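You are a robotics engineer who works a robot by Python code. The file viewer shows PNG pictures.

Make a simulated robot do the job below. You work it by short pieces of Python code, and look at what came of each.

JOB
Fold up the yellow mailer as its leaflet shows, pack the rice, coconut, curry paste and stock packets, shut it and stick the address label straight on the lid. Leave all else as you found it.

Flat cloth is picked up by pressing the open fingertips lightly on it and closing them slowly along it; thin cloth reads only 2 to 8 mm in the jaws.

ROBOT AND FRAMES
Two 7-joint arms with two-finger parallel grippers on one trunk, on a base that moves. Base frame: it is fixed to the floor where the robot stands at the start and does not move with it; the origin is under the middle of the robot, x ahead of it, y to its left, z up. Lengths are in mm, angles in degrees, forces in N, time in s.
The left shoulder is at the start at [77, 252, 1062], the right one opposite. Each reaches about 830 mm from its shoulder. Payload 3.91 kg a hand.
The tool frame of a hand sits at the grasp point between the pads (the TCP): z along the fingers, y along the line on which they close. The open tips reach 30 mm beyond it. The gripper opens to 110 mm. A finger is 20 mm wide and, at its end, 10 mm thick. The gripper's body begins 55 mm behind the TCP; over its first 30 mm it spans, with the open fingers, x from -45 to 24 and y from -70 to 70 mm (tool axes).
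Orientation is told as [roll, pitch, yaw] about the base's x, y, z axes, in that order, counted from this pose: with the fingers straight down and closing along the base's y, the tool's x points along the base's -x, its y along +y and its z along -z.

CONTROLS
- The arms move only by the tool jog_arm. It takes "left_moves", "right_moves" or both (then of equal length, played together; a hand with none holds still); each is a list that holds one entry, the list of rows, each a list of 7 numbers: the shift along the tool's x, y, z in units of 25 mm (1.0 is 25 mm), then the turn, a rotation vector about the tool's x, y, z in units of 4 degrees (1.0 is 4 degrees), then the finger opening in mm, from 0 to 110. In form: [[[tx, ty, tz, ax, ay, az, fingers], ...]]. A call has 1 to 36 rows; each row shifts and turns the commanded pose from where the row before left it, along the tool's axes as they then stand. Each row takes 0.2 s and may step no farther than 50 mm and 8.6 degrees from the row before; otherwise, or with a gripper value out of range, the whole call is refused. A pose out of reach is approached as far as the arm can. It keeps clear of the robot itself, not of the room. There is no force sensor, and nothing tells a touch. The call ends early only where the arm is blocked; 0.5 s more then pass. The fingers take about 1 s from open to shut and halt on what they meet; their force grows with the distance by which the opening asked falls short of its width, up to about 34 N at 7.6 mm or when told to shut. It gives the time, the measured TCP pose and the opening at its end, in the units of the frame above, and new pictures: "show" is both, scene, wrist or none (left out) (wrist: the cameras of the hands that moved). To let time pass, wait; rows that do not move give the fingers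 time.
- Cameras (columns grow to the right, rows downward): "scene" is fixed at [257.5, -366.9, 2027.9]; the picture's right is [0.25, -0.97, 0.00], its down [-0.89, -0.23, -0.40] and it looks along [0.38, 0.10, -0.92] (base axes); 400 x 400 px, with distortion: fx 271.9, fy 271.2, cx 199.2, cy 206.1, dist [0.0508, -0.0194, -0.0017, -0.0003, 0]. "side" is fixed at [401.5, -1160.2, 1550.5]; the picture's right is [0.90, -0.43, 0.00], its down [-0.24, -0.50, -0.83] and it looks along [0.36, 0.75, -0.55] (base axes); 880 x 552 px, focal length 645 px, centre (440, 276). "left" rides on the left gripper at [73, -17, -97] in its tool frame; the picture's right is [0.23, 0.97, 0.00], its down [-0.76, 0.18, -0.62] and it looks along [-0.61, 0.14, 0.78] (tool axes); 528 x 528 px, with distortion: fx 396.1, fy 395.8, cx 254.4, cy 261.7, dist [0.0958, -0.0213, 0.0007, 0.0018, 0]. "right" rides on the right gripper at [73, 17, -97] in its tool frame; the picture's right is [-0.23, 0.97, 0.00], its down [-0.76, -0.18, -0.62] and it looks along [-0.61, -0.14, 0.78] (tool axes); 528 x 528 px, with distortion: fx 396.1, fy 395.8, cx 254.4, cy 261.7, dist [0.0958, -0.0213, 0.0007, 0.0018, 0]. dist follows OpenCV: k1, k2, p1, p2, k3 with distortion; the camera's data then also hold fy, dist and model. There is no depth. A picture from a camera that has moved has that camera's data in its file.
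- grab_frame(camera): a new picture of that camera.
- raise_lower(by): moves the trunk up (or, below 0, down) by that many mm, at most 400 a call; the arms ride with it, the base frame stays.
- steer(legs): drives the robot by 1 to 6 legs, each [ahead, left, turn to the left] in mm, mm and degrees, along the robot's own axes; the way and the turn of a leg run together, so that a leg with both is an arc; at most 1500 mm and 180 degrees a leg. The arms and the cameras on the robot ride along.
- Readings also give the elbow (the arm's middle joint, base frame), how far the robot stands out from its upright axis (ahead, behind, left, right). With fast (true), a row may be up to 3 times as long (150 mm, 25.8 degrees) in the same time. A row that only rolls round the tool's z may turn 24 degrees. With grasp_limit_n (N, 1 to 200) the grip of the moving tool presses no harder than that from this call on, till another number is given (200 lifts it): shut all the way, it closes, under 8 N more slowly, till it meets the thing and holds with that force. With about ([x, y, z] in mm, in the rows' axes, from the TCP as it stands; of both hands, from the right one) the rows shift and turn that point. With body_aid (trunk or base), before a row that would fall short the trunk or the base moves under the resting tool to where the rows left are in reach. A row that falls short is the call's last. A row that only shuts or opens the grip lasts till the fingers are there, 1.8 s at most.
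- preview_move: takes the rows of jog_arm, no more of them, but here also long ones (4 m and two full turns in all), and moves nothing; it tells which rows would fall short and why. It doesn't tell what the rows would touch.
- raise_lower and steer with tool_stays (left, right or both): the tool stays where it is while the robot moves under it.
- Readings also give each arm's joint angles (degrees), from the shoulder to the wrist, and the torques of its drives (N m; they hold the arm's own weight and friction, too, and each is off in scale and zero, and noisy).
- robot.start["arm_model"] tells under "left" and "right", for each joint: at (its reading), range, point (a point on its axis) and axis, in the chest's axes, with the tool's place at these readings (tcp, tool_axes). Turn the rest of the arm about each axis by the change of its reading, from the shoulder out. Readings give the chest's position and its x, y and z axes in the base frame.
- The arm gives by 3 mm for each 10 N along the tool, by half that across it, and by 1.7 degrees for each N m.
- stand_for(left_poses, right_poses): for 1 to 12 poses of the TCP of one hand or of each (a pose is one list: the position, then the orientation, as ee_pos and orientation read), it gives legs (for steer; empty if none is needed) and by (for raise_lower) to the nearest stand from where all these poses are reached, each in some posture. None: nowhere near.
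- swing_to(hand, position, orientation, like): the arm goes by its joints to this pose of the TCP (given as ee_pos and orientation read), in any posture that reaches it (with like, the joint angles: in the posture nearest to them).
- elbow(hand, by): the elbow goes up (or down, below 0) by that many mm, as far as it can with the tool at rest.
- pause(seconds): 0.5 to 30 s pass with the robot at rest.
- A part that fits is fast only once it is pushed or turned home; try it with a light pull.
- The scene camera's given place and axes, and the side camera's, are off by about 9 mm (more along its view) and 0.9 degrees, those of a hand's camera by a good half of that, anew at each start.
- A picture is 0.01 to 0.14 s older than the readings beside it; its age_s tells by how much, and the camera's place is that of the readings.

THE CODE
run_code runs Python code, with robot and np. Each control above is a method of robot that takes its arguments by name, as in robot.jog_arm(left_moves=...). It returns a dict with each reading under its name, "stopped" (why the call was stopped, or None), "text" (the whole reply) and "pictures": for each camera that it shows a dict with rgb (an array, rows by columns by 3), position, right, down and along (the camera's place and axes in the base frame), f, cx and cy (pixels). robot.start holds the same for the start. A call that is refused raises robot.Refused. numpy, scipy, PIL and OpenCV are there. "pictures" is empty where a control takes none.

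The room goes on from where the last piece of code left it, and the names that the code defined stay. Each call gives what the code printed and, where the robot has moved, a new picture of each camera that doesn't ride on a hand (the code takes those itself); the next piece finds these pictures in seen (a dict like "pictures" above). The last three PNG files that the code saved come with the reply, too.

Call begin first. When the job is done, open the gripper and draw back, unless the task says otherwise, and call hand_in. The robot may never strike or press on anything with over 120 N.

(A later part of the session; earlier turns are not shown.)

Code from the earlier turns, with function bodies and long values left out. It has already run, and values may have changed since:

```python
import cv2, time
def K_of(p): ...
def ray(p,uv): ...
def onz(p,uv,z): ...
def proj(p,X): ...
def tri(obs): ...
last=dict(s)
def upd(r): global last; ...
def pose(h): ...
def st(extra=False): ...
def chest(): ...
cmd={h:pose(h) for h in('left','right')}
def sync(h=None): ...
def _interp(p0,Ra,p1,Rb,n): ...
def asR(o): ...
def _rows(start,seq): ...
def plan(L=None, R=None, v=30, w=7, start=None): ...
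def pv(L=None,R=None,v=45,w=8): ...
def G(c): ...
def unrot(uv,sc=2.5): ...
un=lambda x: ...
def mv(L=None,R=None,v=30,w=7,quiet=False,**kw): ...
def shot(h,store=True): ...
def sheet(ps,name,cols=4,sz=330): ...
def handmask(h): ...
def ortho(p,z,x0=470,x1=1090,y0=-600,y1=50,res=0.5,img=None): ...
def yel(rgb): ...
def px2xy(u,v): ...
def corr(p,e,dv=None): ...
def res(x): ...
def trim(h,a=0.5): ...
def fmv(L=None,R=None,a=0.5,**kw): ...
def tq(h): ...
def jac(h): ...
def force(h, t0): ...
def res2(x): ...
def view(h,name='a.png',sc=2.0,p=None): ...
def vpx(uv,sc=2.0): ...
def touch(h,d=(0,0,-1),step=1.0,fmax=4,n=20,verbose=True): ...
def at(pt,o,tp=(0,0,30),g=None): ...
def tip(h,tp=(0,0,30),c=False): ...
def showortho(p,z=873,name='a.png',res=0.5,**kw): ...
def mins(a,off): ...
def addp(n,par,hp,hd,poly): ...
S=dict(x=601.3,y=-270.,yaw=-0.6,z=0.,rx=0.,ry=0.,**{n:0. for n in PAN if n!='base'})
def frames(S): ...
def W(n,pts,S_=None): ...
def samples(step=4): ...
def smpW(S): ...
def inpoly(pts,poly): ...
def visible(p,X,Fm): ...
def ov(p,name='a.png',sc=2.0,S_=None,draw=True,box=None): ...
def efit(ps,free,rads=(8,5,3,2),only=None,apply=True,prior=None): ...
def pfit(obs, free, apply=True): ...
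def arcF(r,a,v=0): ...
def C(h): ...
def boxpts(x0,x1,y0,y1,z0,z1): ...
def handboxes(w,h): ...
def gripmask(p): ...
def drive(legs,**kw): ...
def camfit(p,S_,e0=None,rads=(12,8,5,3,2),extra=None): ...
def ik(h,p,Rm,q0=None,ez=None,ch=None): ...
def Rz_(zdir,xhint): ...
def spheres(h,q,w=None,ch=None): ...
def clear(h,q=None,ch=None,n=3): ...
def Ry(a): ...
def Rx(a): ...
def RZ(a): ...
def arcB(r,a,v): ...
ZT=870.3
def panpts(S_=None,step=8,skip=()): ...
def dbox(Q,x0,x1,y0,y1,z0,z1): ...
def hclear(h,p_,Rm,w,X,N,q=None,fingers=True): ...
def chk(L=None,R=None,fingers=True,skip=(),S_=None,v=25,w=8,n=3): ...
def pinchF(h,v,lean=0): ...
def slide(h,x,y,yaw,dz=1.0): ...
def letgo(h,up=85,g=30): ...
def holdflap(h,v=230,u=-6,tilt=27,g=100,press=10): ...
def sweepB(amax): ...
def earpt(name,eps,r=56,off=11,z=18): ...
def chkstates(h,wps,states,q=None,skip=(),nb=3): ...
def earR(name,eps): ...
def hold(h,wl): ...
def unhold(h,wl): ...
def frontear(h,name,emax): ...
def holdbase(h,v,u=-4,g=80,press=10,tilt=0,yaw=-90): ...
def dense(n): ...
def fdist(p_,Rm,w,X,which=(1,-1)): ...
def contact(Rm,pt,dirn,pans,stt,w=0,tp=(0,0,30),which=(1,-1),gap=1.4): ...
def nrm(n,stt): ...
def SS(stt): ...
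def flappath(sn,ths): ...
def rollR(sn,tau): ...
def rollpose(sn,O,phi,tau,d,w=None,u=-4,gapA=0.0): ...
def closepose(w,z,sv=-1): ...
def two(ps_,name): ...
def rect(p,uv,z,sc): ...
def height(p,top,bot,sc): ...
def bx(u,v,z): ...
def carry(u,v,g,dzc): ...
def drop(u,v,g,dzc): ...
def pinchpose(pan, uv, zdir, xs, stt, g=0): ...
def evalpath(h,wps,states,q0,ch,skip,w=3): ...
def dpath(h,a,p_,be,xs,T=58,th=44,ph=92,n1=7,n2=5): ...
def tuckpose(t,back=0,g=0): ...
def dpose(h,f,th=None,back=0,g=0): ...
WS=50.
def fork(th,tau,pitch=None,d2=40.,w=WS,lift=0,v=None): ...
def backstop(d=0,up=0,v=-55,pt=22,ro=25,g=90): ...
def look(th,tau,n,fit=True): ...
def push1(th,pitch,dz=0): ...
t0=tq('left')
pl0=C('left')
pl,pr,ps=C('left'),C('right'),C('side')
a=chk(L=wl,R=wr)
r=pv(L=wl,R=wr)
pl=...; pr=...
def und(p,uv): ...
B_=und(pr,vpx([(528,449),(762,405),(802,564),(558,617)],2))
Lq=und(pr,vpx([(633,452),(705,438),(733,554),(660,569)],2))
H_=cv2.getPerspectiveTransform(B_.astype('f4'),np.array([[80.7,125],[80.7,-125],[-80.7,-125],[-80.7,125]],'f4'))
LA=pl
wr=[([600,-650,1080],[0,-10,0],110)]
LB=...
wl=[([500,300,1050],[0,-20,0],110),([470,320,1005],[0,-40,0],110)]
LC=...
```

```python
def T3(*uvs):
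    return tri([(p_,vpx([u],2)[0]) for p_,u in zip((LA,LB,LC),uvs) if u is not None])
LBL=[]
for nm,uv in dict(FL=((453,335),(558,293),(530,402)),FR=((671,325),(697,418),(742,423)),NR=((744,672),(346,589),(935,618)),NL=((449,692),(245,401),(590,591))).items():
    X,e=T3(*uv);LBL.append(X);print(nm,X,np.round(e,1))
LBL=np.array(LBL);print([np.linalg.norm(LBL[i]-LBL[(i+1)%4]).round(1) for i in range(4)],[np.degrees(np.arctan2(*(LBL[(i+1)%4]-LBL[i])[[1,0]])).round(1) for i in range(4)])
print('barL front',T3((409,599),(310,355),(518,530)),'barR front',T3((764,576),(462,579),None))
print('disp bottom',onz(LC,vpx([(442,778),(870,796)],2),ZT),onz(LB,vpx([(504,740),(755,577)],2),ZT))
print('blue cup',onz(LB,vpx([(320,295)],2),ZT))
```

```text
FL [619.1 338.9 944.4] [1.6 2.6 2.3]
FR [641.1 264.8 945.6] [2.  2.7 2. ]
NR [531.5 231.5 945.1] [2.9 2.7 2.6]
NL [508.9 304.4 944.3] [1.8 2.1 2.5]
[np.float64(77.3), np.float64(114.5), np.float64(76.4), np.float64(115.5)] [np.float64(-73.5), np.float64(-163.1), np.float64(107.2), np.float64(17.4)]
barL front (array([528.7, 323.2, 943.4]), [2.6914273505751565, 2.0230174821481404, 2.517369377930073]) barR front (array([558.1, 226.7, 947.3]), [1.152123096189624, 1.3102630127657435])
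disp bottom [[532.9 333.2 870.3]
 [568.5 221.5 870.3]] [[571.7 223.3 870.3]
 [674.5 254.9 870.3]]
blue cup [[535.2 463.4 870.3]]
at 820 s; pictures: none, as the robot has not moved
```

```python
LY=17.1;NE=(LBL[2]+LBL[3])/2;NE[2]=944.8
def hR(yaw,tilt): # level hand, fingers along yaw, tilted down by tilt, camera on the left
    return RZ(yaw)@Ry(tilt)@np.c_[[0,1.,0],[0,0,1.],[1.,0,0]]
def pickpose(ov_,g,dz=0): 
    d=RZ(LY)@np.array([1.,0,0]);return at(NE+d*ov_+[0,0,dz],hR(LY,0),g=g)
c0,C0=chest()
for dx,dy,dz in((-200,75,0),(-200,75,-50),(-240,75,-50),(-170,50,-50)):
    ch=(c0+[dx,dy,dz],C0);q=np.array([90,50,-80,120,0,-50,0.])
    o_=[]
    for wp in(pickpose(-50,30),pickpose(16,30),at([520,-100,1000],hR(0,5)),at([526,-296,960],hR(0,9)),at([480,-296,965],hR(0,9))):
        q,e=ik('left',wp[0],wp[1],q,ch=ch);o_.append((round(e),q.round().astype(int).tolist(),clear('left',q,ch=ch,n=1)[0][:2]))
    print(dx,dy,dz);[print('   ',a) for a in o_]
    wp=at([620,-296,946],[15,-10,30]);q,e=ik('right',wp[0],wp[1],[115,30,-90,70,90,-90,0],ch=ch);print('   R',round(e),q.round())
```

```text
-200 75 0
    (0, [78, 79, -86, 121, -37, -67, 27], (129, 'body'))
    (0, [81, 73, -84, 108, -34, -59, 27], (4, 'body'))
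    (0, [92, 33, -86, 120, -17, -87, -2], (166, 'cam'))
    (0, [90, -1, -88, 90, -17, -91, -2], (199, 'upper'))
    (0, [89, -1, -89, 98, -19, -99, -3], (200, 'upper'))
   R 0 [116.   1. -81.  20.  98. -86. -13.]
-200 75 -50
    (0, [83, 83, -83, 126, -29, -65, 21], (129, 'body'))
    (0, [86, 77, -82, 113, -26, -57, 20], (4, 'body'))
    (0, [98, 33, -84, 123, -10, -89, -5], (166, 'cam'))
    (0, [97, -1, -87, 93, -11, -94, -4], (181, 'upper'))
    (0, [96, -2, -88, 101, -12, -102, -5], (181, 'upper'))
   R 1 [121.  -3. -81.  11. 100. -91. -16.]
-240 75 -50
    (0, [83, 78, -80, 119, -27, -62, 19], (129, 'body'))
    (0, [87, 71, -79, 105, -25, -54, 18], (4, 'body'))
    (0, [98, 32, -82, 115, -9, -83, -5], (166, 'cam'))
    (0, [97, -2, -85, 85, -10, -87, -4], (218, 'upper'))
    (0, [96, -1, -86, 94, -11, -95, -5], (217, 'upper'))
   R 34 [121.  -3. -84.  11. 102. -87. -17.]
-170 50 -50
    (0, [83, 90, -87, 129, -33, -63, 26], (129, 'body'))
    (0, [86, 83, -85, 116, -29, -56, 25], (4, 'body'))
    (0, [99, 38, -86, 131, -10, -92, -3], (166, 'cam'))
    (0, [97, 3, -88, 103, -11, -100, -3], (153, 'upper'))
    (0, [96, 2, -90, 110, -12, -108, -4], (155, 'upper'))
   R 0 [119.   9. -81.  42.  99. -88.   2.]
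at 820 s; pictures: none, as the robot has not moved
```

```python
print('table edge',onz(LB,vpx([(206,80),(172,430),(126,830)],2),ZT))
fmv(L=([440,300,1060],[0,-40,0],40),quiet=True)
drive([[-210,130,0]])
HY=10.
def pickpose(ov_,g,dz=0): 
    d=RZ(LY)@np.array([1.,0,0]);return at(NE+d*ov_+[0,0,dz],hR(HY,0),g=g)
wl=[([340,330,1040],hR(HY,35),36),([380,250,990],hR(HY,5),36),pickpose(-50,36)]
a=chk(L=wl);r=pv(L=wl)
if a>20 and 'every row' in r['text']:
    fmv(L=wl);pl=C('left');ov(pl,'a.png',sc=2,draw=False)
    print(527-proj(pl,LBL))
```

```text
table edge [[475.3 765.9 870.3]
 [471.6 378.5 870.3]
 [471.5 229.2 870.3]]
None [-89.0, -147.1, -0.2]
left rows 20 mailer [(358, 'body', 'OL', 19), (369, 'wrist', 'OL', 19), (379, 'fore1.0', 'OL', 19)] room (137, 'body', 'disp') ik 0 q [ 118   72 -131  123  -36  -73   35]
every row is in reach
left [441.8 246.5 943.3] [ 89.9   0.1 -80.1] err [-1.1 -1.5 -1.5] ang 0.2 w 35.5 q [ 114   73 -127  124  -37  -71   33]
[[238.2 570.4]
 [269.4 429.8]
 [277.9 331.5]
 [233.8 499.2]]
at 828 s; pictures: scene, side, a.png
```

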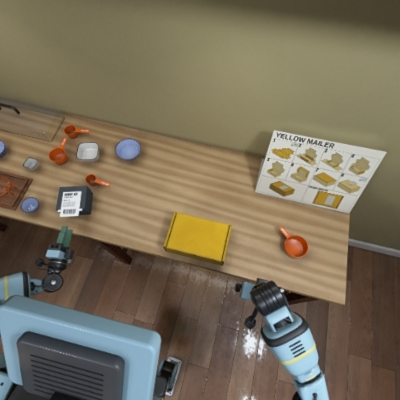

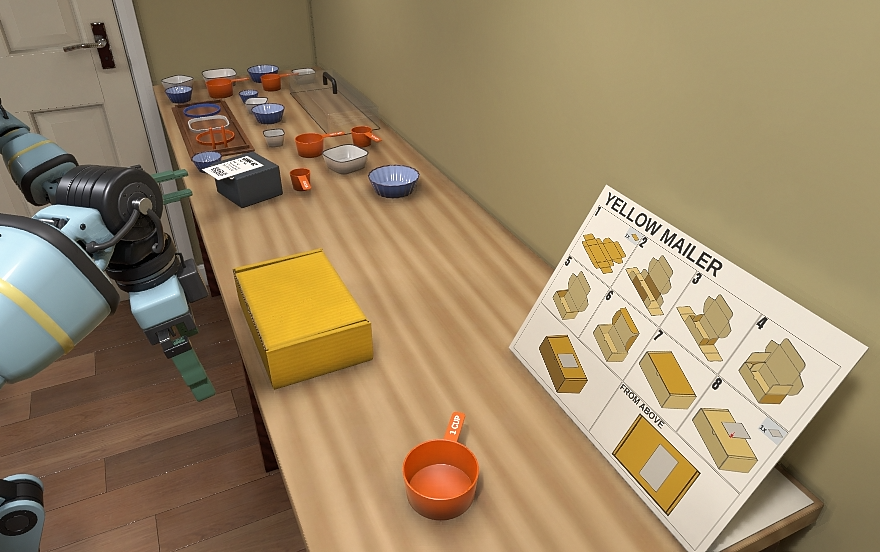

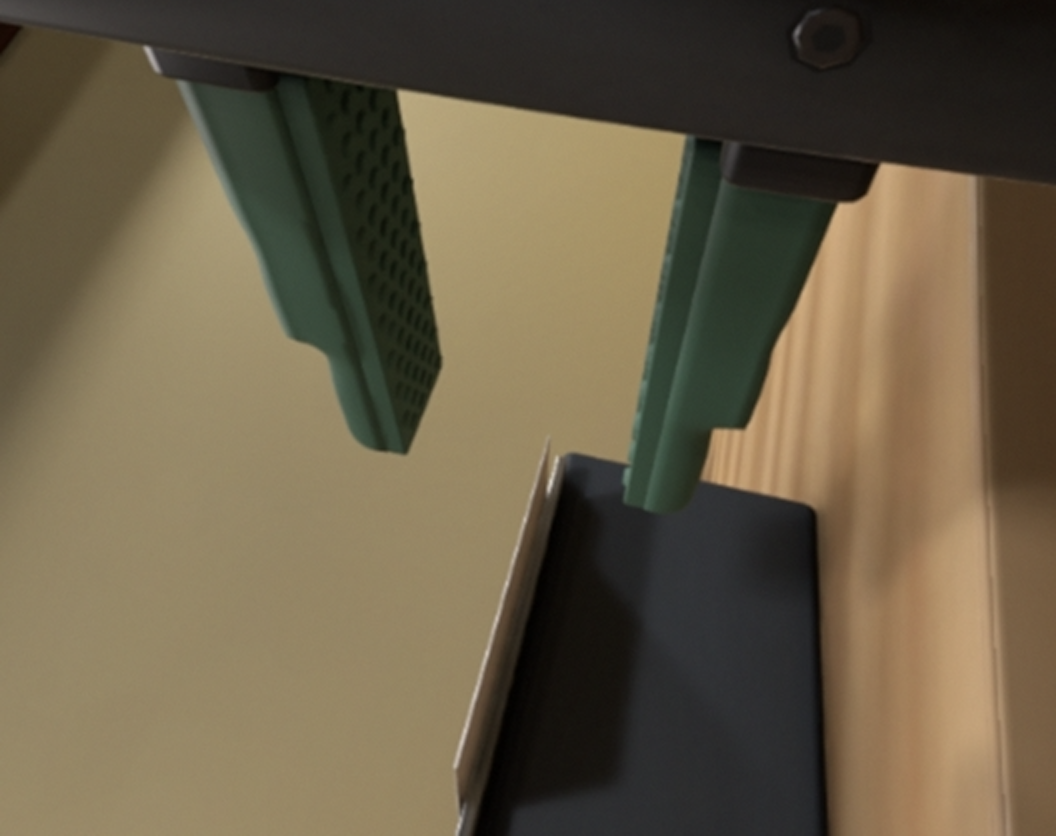

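```python
for X,uv in((LBL[2],(548,438)),(LBL[3],(455,769))):
    v_=ray(pl,vpx([uv],2))[0];o_=np.array(pl['position']);t_=((X-o_)[:2]@v_[:2])/(v_[:2]@v_[:2]);print(X,o_+t_*v_)
NE[2]=946.5
fmv(L=pickpose(-10,24),v=10)
pl=C('left');ov(pl,'a.png',sc=2,draw=False)
print((527-proj(pl,[[*LBL[2][:2],946.5],[*LBL[3][:2],946.5]])-[0,110])*2)
```

```text
[531.5 231.5 945.1] [531.2 230.6 947.5]
[508.9 304.4 944.3] [508.9 303.5 947.1]
left [481.  261.4 945.1] [ 89.8   0.2 -80.1] err [-0.1  1.6 -1.4] ang 0.3 w 23.6 q [ 114   70 -124  116  -34  -66   35]
[[571.3 322.5]
 [465.3 674.7]]
at 829 s; pictures: scene, side, a.png
```

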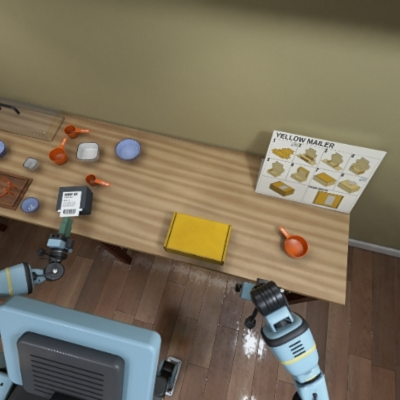

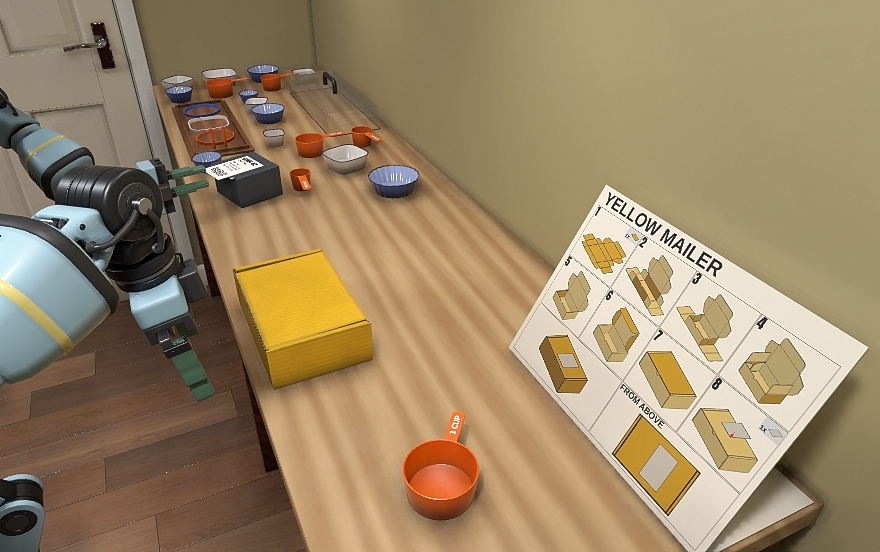

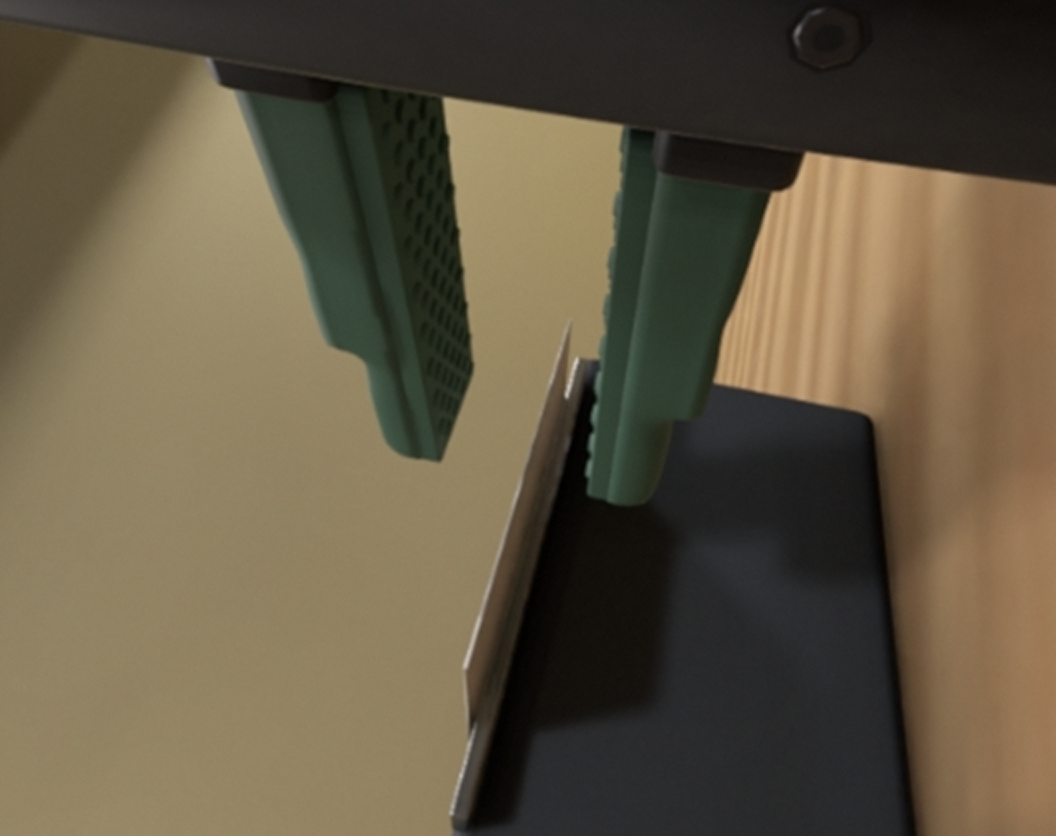

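```python
fmv(L=pickpose(16,24,0.7),v=5)
e=pose('left')[0]-pickpose(16,24,0.3)[0];print(e)
if abs(e[2])>0.8: mv(L=(cmd['left'][0]-[0,0,e[2]],),v=3)
pl0=C('left');ov(pl0,'a.png',sc=2,draw=False)
mv(L=(None,None,10),quiet=True);mv(L=(None,None,0));upd(robot.pause(seconds=0.6));print(last['left_gripper_width'])
GP=pose('left')
pl=C('left');ov(pl,'b.png',sc=2,draw=False)
ps=C('side');ov(ps,'c.png',sc=6,draw=False,box=(140,120,320,230))
```

```text
left [506.6 266.8 946.6] [ 89.8   0.2 -80.1] err [ 0.6 -0.6 -0.6] ang 0.3 w 23.6 q [ 114   68 -122  111  -33  -63   36]
[ 0.6 -0.6 -0.2]
left [506.5 266.6 946.7] [ 89.8   0.1 -80.1] err [ 0.2 -0.5 -0.2] ang 0.1 w 0.2 q [ 114   68 -122  111  -33  -63   36]
0.2
at 833 s; pictures: scene, side, a.png, b.png, c.png
```

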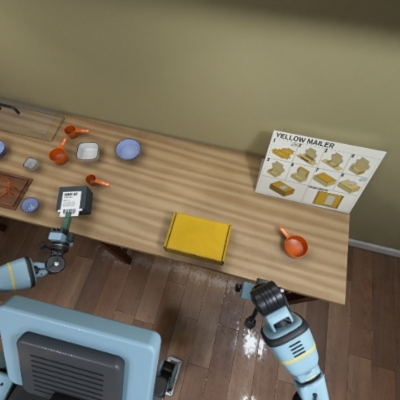

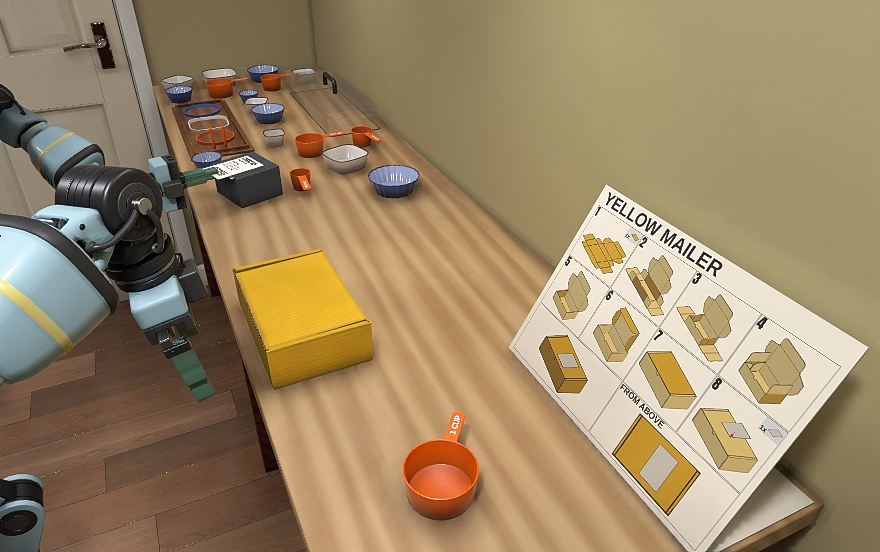

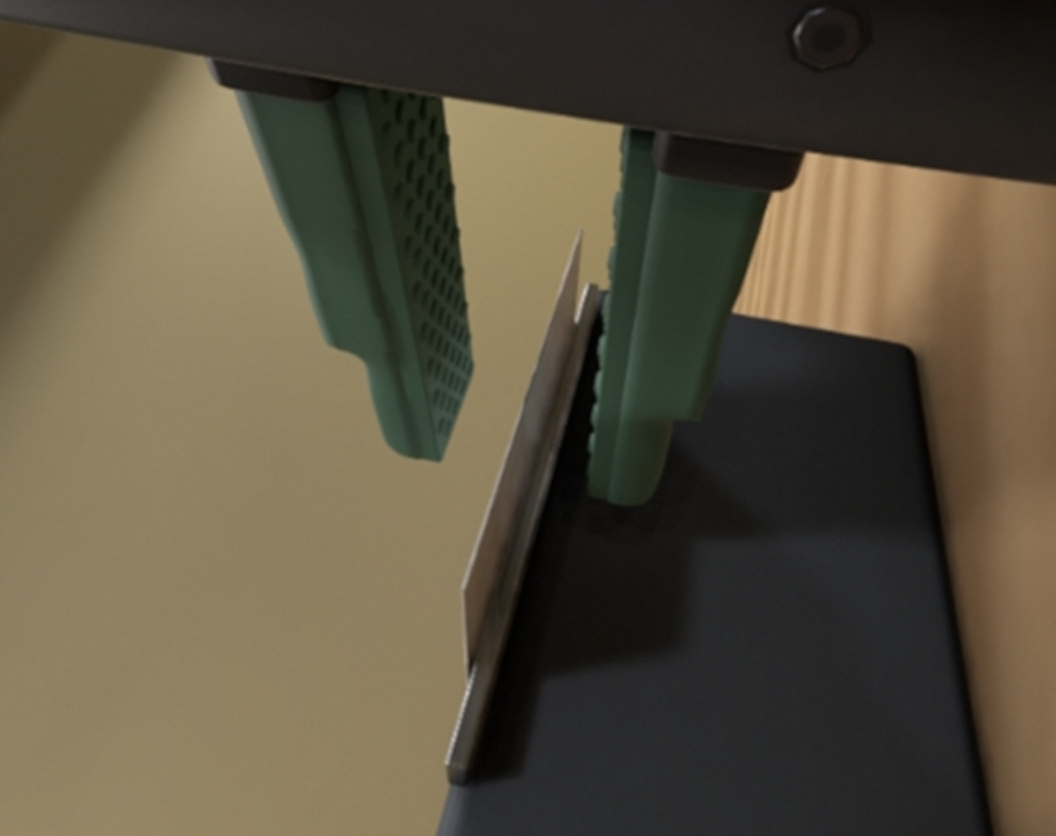

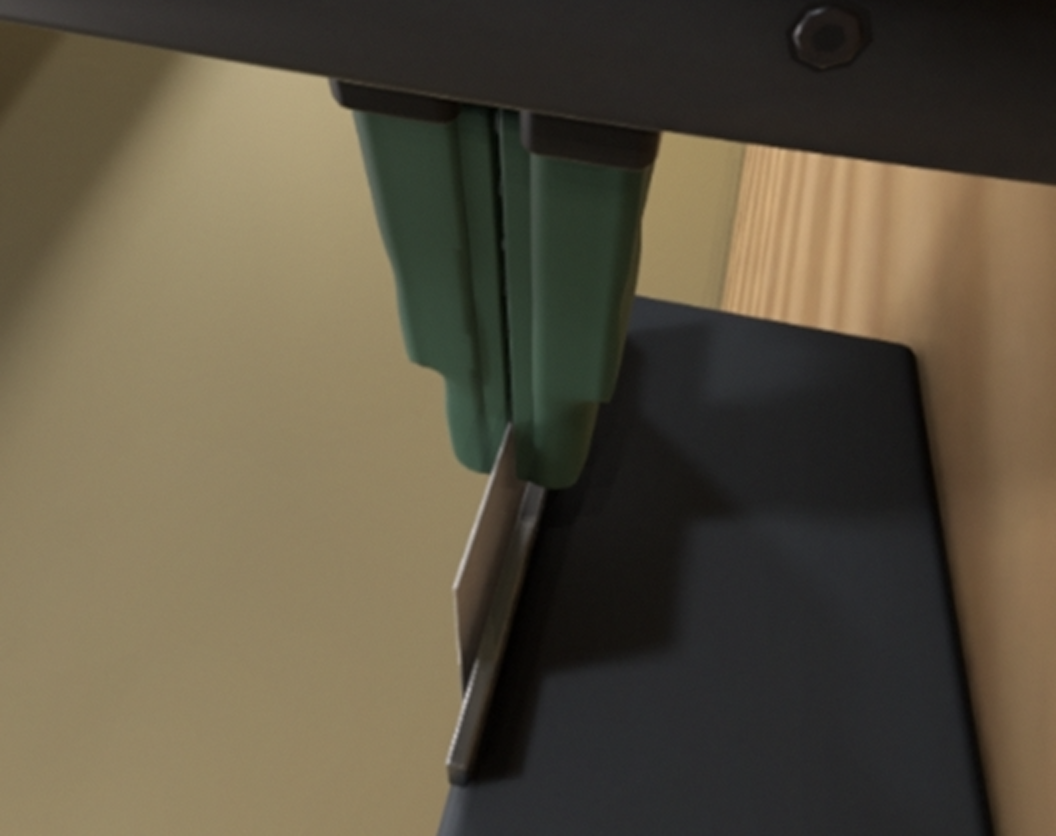

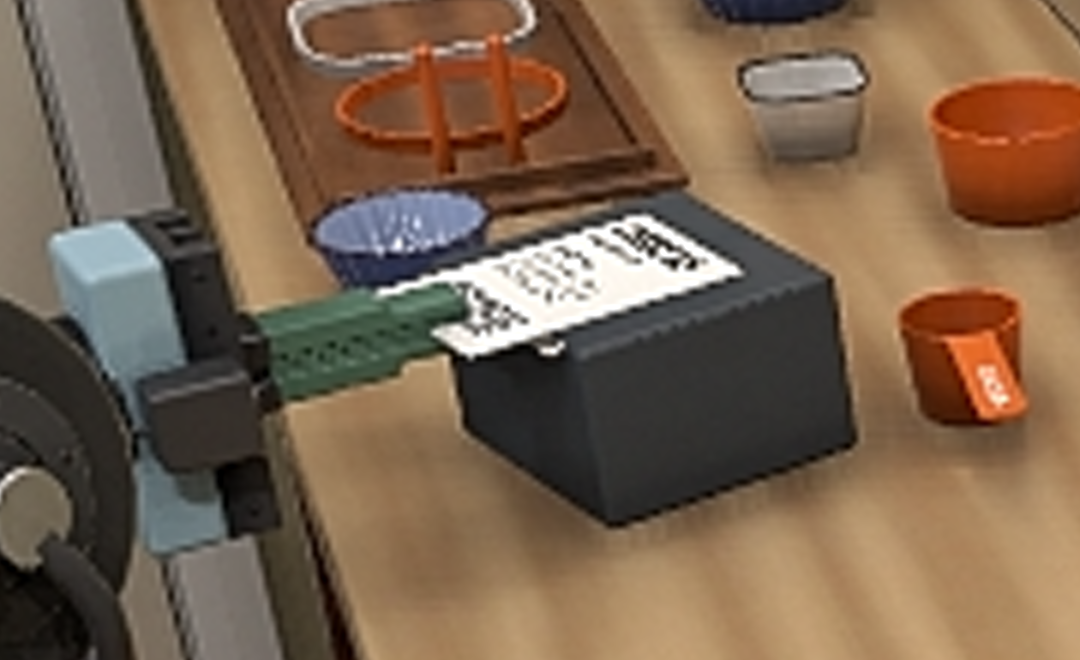

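```python
d=RZ(LY)@np.array([1.,0,0])
mv(L=(cmd['left'][0]+[0,0,8]-d*2,),v=2)
pl=C('left');ov(pl,'a.png',sc=1.5,draw=False)
ps=C('side');ov(ps,'b.png',sc=6,draw=False,box=(140,120,320,230))
```

```text
left [506.  267.1 955.5] [ 89.8   0.1 -80.1] err [1.6 0.6 0.6] ang 0.1 w 0.2 q [ 115   69 -122  112  -32  -62   35]
at 834 s; pictures: scene, side, a.png, b.png
```

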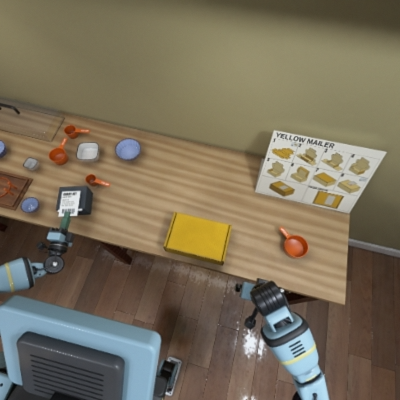

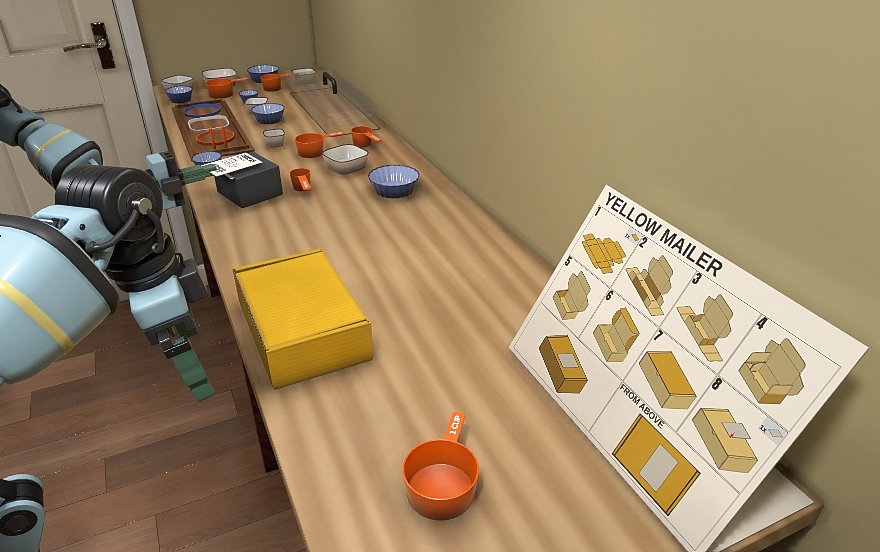

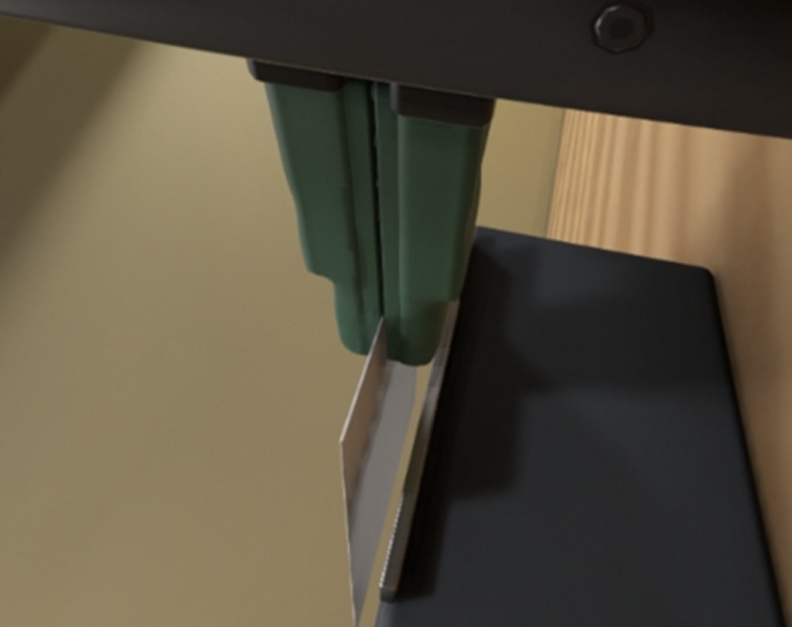

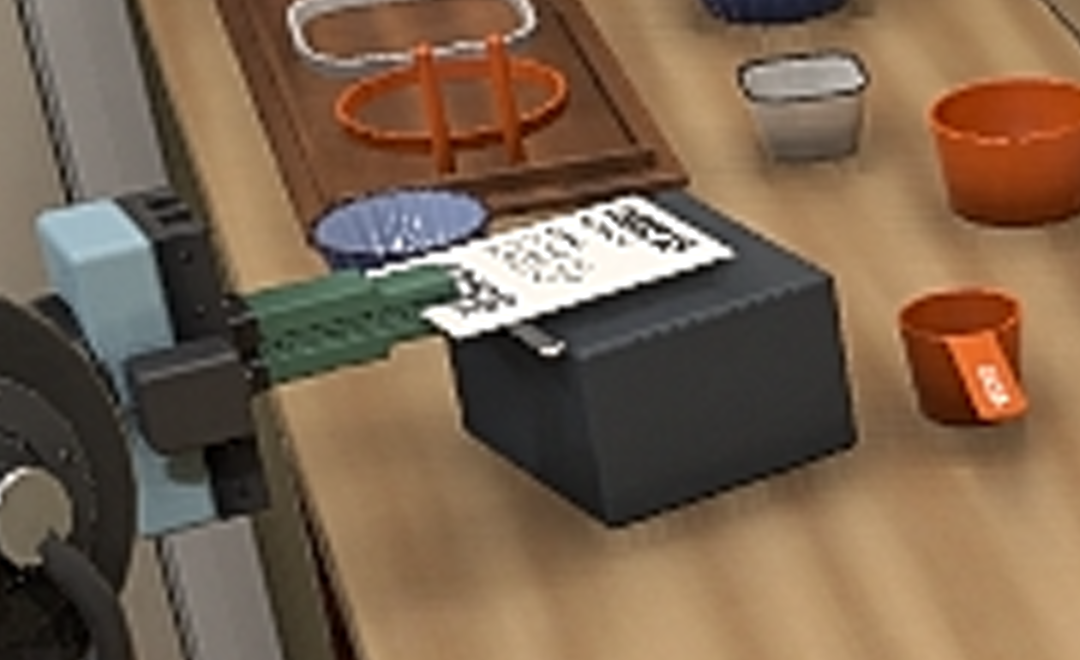

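```python
fmv(L=(cmd['left'][0]+[0,0,60]-d*20,),v=10)
fmv(L=([470,120,1020],hR(-7,0)),R=([400,-520,1110],[0,-10,40],110),v=22)
drive([[30,-150,0]]);st()
LT=np.array([GP[1].T@(np.array([*X[:2],946.7])-GP[0]) for X in LBL]);print(LT)
wl=[([470,-296,1000],hR(-7.4,0))]
wr=[([560,-470,1090],[0,0,90],110)]
a=chk(L=wl,R=wr);r=pv(L=wl,R=wr)
```

```text
left [ 485.   262.9 1015.1] [ 89.8   0.2 -80.1] err [-0.3  2.3  0.2] ang 0.1 w 0.2 q [ 122   75 -120  122  -25  -61   25]
left [ 469.   119.6 1019.8] [ 90.1   0.  -97.1] err [-1.  -0.4 -0.2] ang 0.1 w 0.2 q [ 118   64 -117  129  -27  -62   23]
right [ 400.8 -520.  1109.4] [  0.1 -10.1  40.1] err [ 0.8  0.  -0.6] ang 0.2 w 109.8 q [ 126   66  -75  101   99 -102   -3]
None [-56.0, -297.1, -0.1]
left [500.9, -32.6, 1021.2] [90.1, 0.0, -97.0] w 0.2 elb [172.3, 244.3, 1134.3]
right [431.8, -672.9, 1108.3] [0.3, -10.1, 40.0] w 109.8 elb [162.1, -844.7, 1178.8]
t 839.5 stopped None
[[ 51.7   0.3 123.4]
 [-25.1   0.5 132.3]
 [-39.1   0.1  18.6]
 [ 36.6  -0.    8.8]]
left rows 11 mailer [(39, 'fing-', 'F', 10), (44, 'tip-', 'F', 10), (49, 'fing2-', 'F', 7)] room (130, 'body', 'rice') ik 0 q [ 107   17 -108  118  -16  -97   14]
right rows 11 mailer [(130, 'tip+', 'OR', 10), (130, 'tip-', 'OR', 10), (148, 'fing+', 'OR', 10)] room (241, 'body', 'handle') ik 0 q [ 126   21  -82   63   93 -105  -48]
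every row is in reach
at 839 s; pictures: scene, side
```

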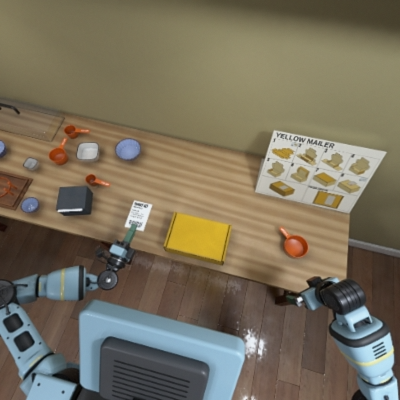

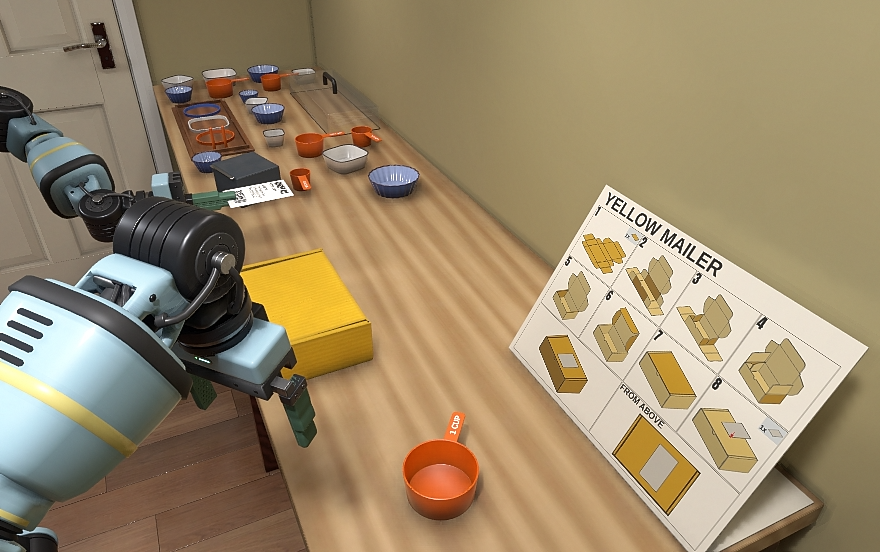

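```python
wr=[([560,-470,1090],[0,0,90],110),([575,-345,1075],[0,0,90],110)]
fmv(R=wr)
R1=C('right');ov(R1,'a.png',sc=2,draw=False)
fmv(L=([490,-296,985],hR(-7.4,0)),v=18)
R2=C('right');ov(R2,'b.png',sc=2,draw=False)
L2=C('left');ov(L2,'c.png',sc=2,draw=False)
```

```text
right [ 573.8 -343.5 1077.5] [ 0.  -0.1 89.8] err [-1.2  1.5  2.5] ang 0.2 w 109.8 q [ 125    0  -81   42   89 -103  -48]
left [ 489.2 -295.   984.9] [ 90.1   0.  -97.4] err [-0.8  1.  -0.1] ang 0.1 w 0.2 q [ 106   17 -108  113  -17  -93   16]
at 846 s; pictures: scene, side, a.png, b.png, c.png
```

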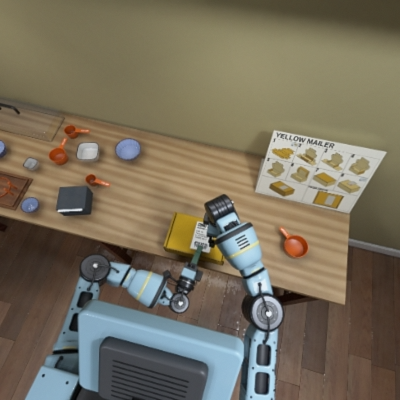

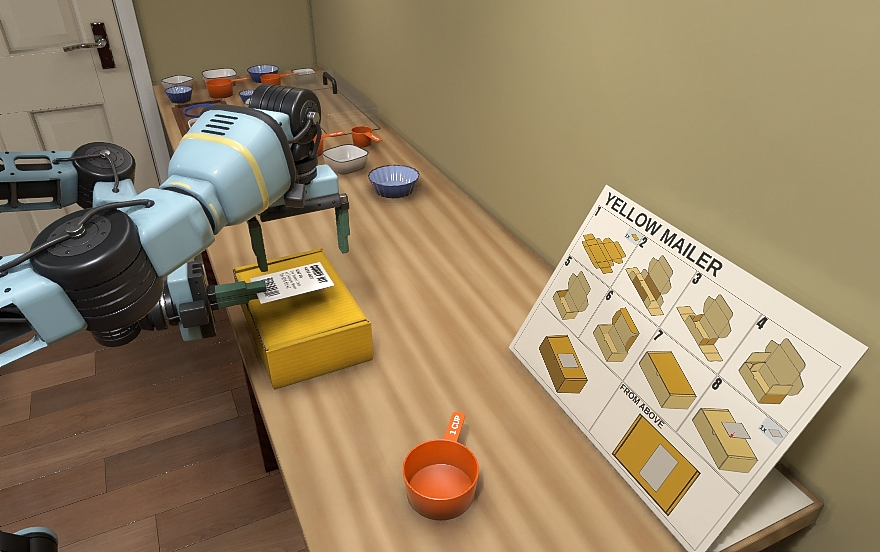

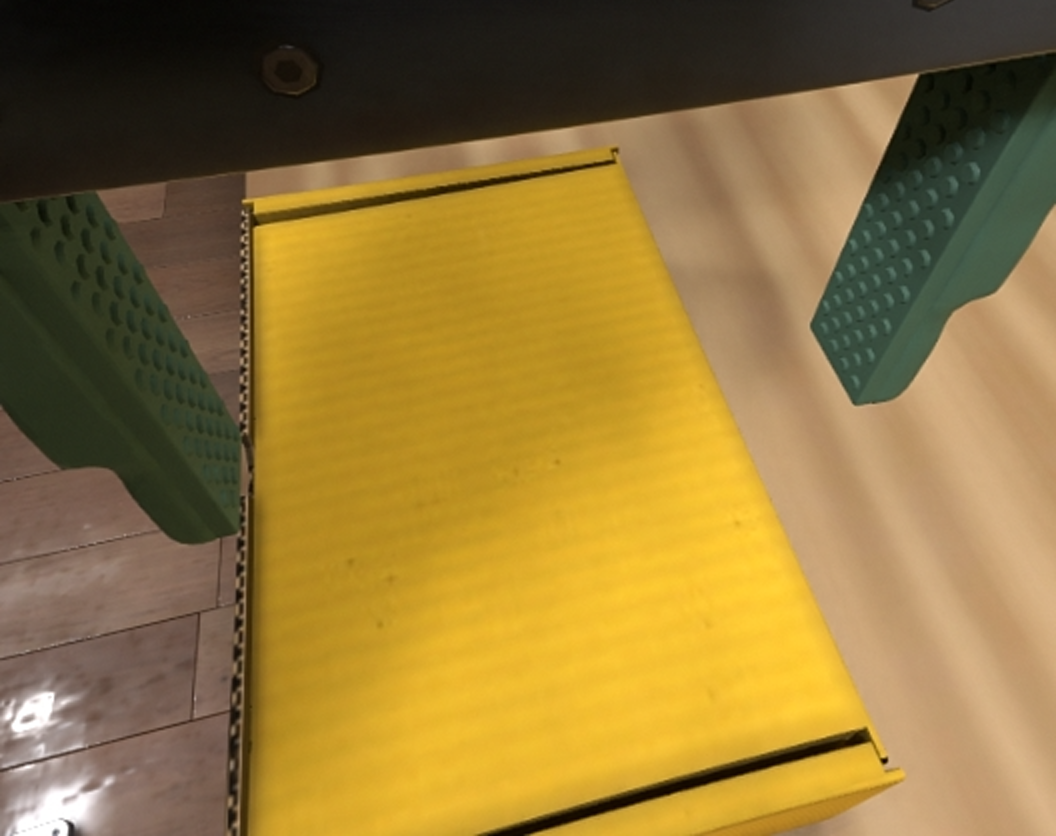

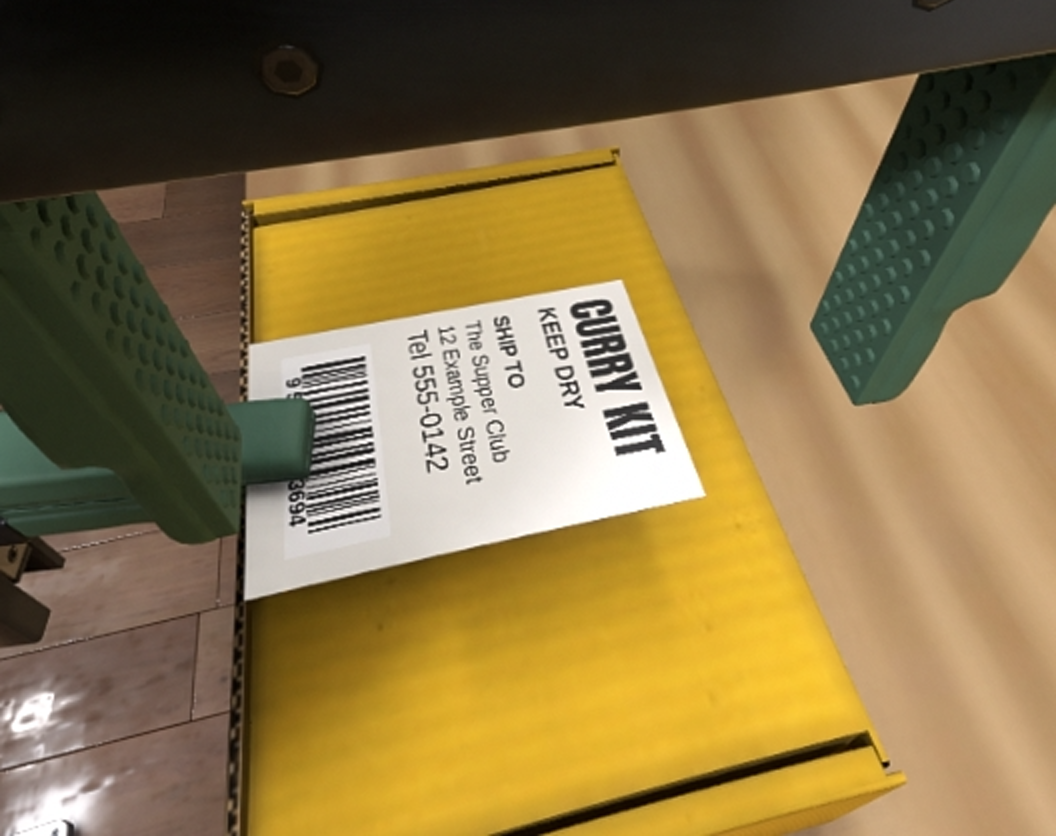

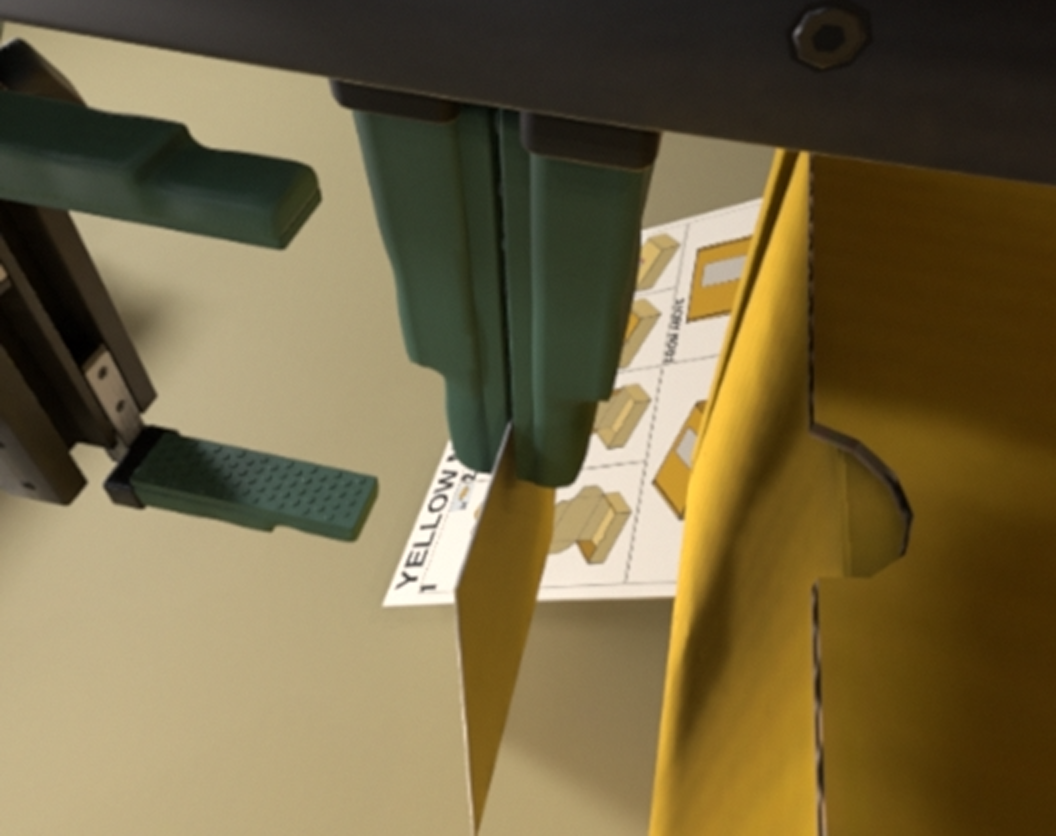

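```python
def ang(a,b): return round(float(np.degrees(np.arctan2(b[1]-a[1],b[0]-a[0]))),2)
hl,hr=onz(R1,vpx([(617,163),(866,729)],2),945.8);fl,fr=onz(R1,vpx([(253,226),(246,835)],2),942);rr=onz(R1,vpx([(480,833)],2),943.5)[0]
print('hinge',hl,hr,ang(hr,hl)-90,'front',fl,fr,ang(fr,fl)-90,'left',ang(fl,hl),'right',ang(rr,hr))
print('outer',onz(R1,vpx([(619,148),(242,201),(905,773)],2),946.5))
p_,Rm=pose('left');Lw=p_+LT@Rm.T;print('pred',Lw)
uv=[(622,280),(705,496),(245,600),(250,344)]
for dr in(0,2,4):
    X=np.r_[onz(R2,vpx(uv[:2],2),985-dr),onz(R2,vpx(uv[2:],2),985)]
    print(dr,X[:,:2].ravel(),[np.linalg.norm(X[i]-X[(i+1)%4]).round(1) for i in range(4)],ang(X[3],X[0]),ang(X[2],X[1]),ang(X[1],X[0])-90,ang(X[2],X[3])-90)
for dr in(0,2,4): print((527-proj(L2,Lw-np.array([[0,0,dr],[0,0,dr],[0,0,0],[0,0,0]]))-[0,110])*2)
```

```text
hinge [ 646.9 -162.8  945.8] [ 646.7 -389.3  945.8] -0.060000000000002274 front [ 491.9 -162.9  942. ] [ 491.7 -375.3  942. ] -0.04999999999999716 left 0.02 right -0.28
outer [[ 650.2 -154.2  946.5]
 [ 488.9 -152.   946.5]
 [ 651.  -399.9  946.5]]
pred [[ 618.2 -259.6  985.5]
 [ 617.1 -336.9  985.6]
 [ 502.6 -336.2  985.1]
 [ 502.7 -259.8  984.9]]
0 [ 617.  -259.8  616.9 -336.3  501.5 -336.1  501.8 -259.2] [np.float64(76.5), np.float64(115.4), np.float64(77.0), np.float64(115.2)] -0.33 -0.09 -0.12000000000000455 -0.29999999999999716
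2 [ 617.7 -258.2  617.5 -335.5  501.5 -336.1  501.8 -259.2] [np.float64(77.3), np.float64(116.1), np.float64(77.0), np.float64(115.8)] 0.48 0.32 -0.12000000000000455 -0.29999999999999716
4 [ 618.3 -256.6  618.1 -334.7  501.5 -336.1  501.8 -259.2] [np.float64(78.1), np.float64(116.8), np.float64(77.0), np.float64(116.5)] 1.28 0.73 -0.12000000000000455 -0.29999999999999716
[[472.2 857.8]
 [551.3 541.5]
 [578.2 240.3]
 [456.9 608.7]]
[[480.9 860.4]
 [558.  543.1]
 [578.2 240.3]
 [456.9 608.7]]
[[489.6 863. ]
 [564.6 544.7]
 [578.2 240.3]
 [456.9 608.7]]
at 846 s; pictures: none, as the robot has not moved
```

```python
X=np.r_[onz(R2,vpx(uv[:2],2),984.5),onz(R2,vpx(uv[2:],2),985)]
LT=(X-p_)@Rm;FE=(LT[0]+LT[1])/2;print(LT,FE)
TC=np.array([569.5,-295.3]);BY=-0.06
R_flat=RZ(BY+0.1)@Rm   # measured hand orientation, label then square to the lid
def lay(alpha,dz,g=None,back=0):
    Rr=RZ(BY)@Ry(alpha)@RZ(-BY)@R_flat
    p0,_,_=at([TC[0]+57.6,TC[1],945.6+dz],Rr,FE);return (p0-Rr[:,2]*back,Rr,g)
S.update(x=569.5,y=-276.1,yaw=-0.06,lid=91.8)
chkstates('left',[lay(8,0,0),lay(8,3,6),lay(8,3,6,35)],[{}]*3)
fmv(L=lay(8,12),v=8,w=2);fmv(L=lay(8,4),v=3)
def labm(p,uv):
    p_,Rm=pose('left');Lw=p_+LT@Rm.T;X=np.array([onz(p,vpx([u],2),z)[0] for u,z in zip(uv,Lw[:,2])]);print(X,'\npred',Lw,ang(X[3],X[0]),ang(X[2],X[1]),ang(X[1],X[0])-90,ang(X[2],X[3])-90)
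R3=C('right');ov(R3,'a.png',sc=2,draw=False);L3=C('left');ov(L3,'b.png',sc=2,draw=False)
p_,Rm_=pose('left');print(p_+LT@Rm_.T)
```

```text
[[ 51.8  -0.6 122.3]
 [-24.3  -0.6 132.1]
 [-39.2   0.1  17.4]
 [ 37.2   0.1   7.9]] [ 13.7  -0.6 127.2]
{} [(3, 'fing-', 'F'), (9, 'tip-', 'lid'), (11, 'fing2-', 'F')] | nonfinger [(44, 'body', 'F')] [(205, 'upper', 'rice')] ik 0 [ 106   18 -106  111  -10  -88   15]
{} [(3, 'fing-', 'F'), (9, 'tip-', 'lid'), (12, 'fing2-', 'F')] | nonfinger [(44, 'body', 'F')] [(206, 'upper', 'rice')] ik 0 [ 106   18 -106  112   -9  -88   15]
{} [(9, 'tip-', 'F'), (17, 'fing-', 'F'), (25, 'tip+', 'F')] | nonfinger [(79, 'body', 'F')] [(205, 'upper', 'rice')] ik 0 [ 105   19 -107  118  -10  -94   14]
left [ 499.1 -292.4  975.3] [ 82.3  -1.2 -97.2] err [-1.4  0.2 -0.5] ang 0.2 w 0.2 q [ 107   18 -106  113   -8  -89   15]
left [ 501.7 -293.7  969.5] [ 82.3  -0.8 -97.2] err [ 1.2 -1.1  1.7] ang 0.3 w 0.2 q [ 106   18 -106  112   -9  -88   15]
[[ 628.4 -257.8  951.8]
 [ 628.4 -334.5  951.5]
 [ 513.9 -334.8  967.8]
 [ 514.2 -257.8  968. ]]
at 849 s; pictures: scene, side, a.png, b.png
```

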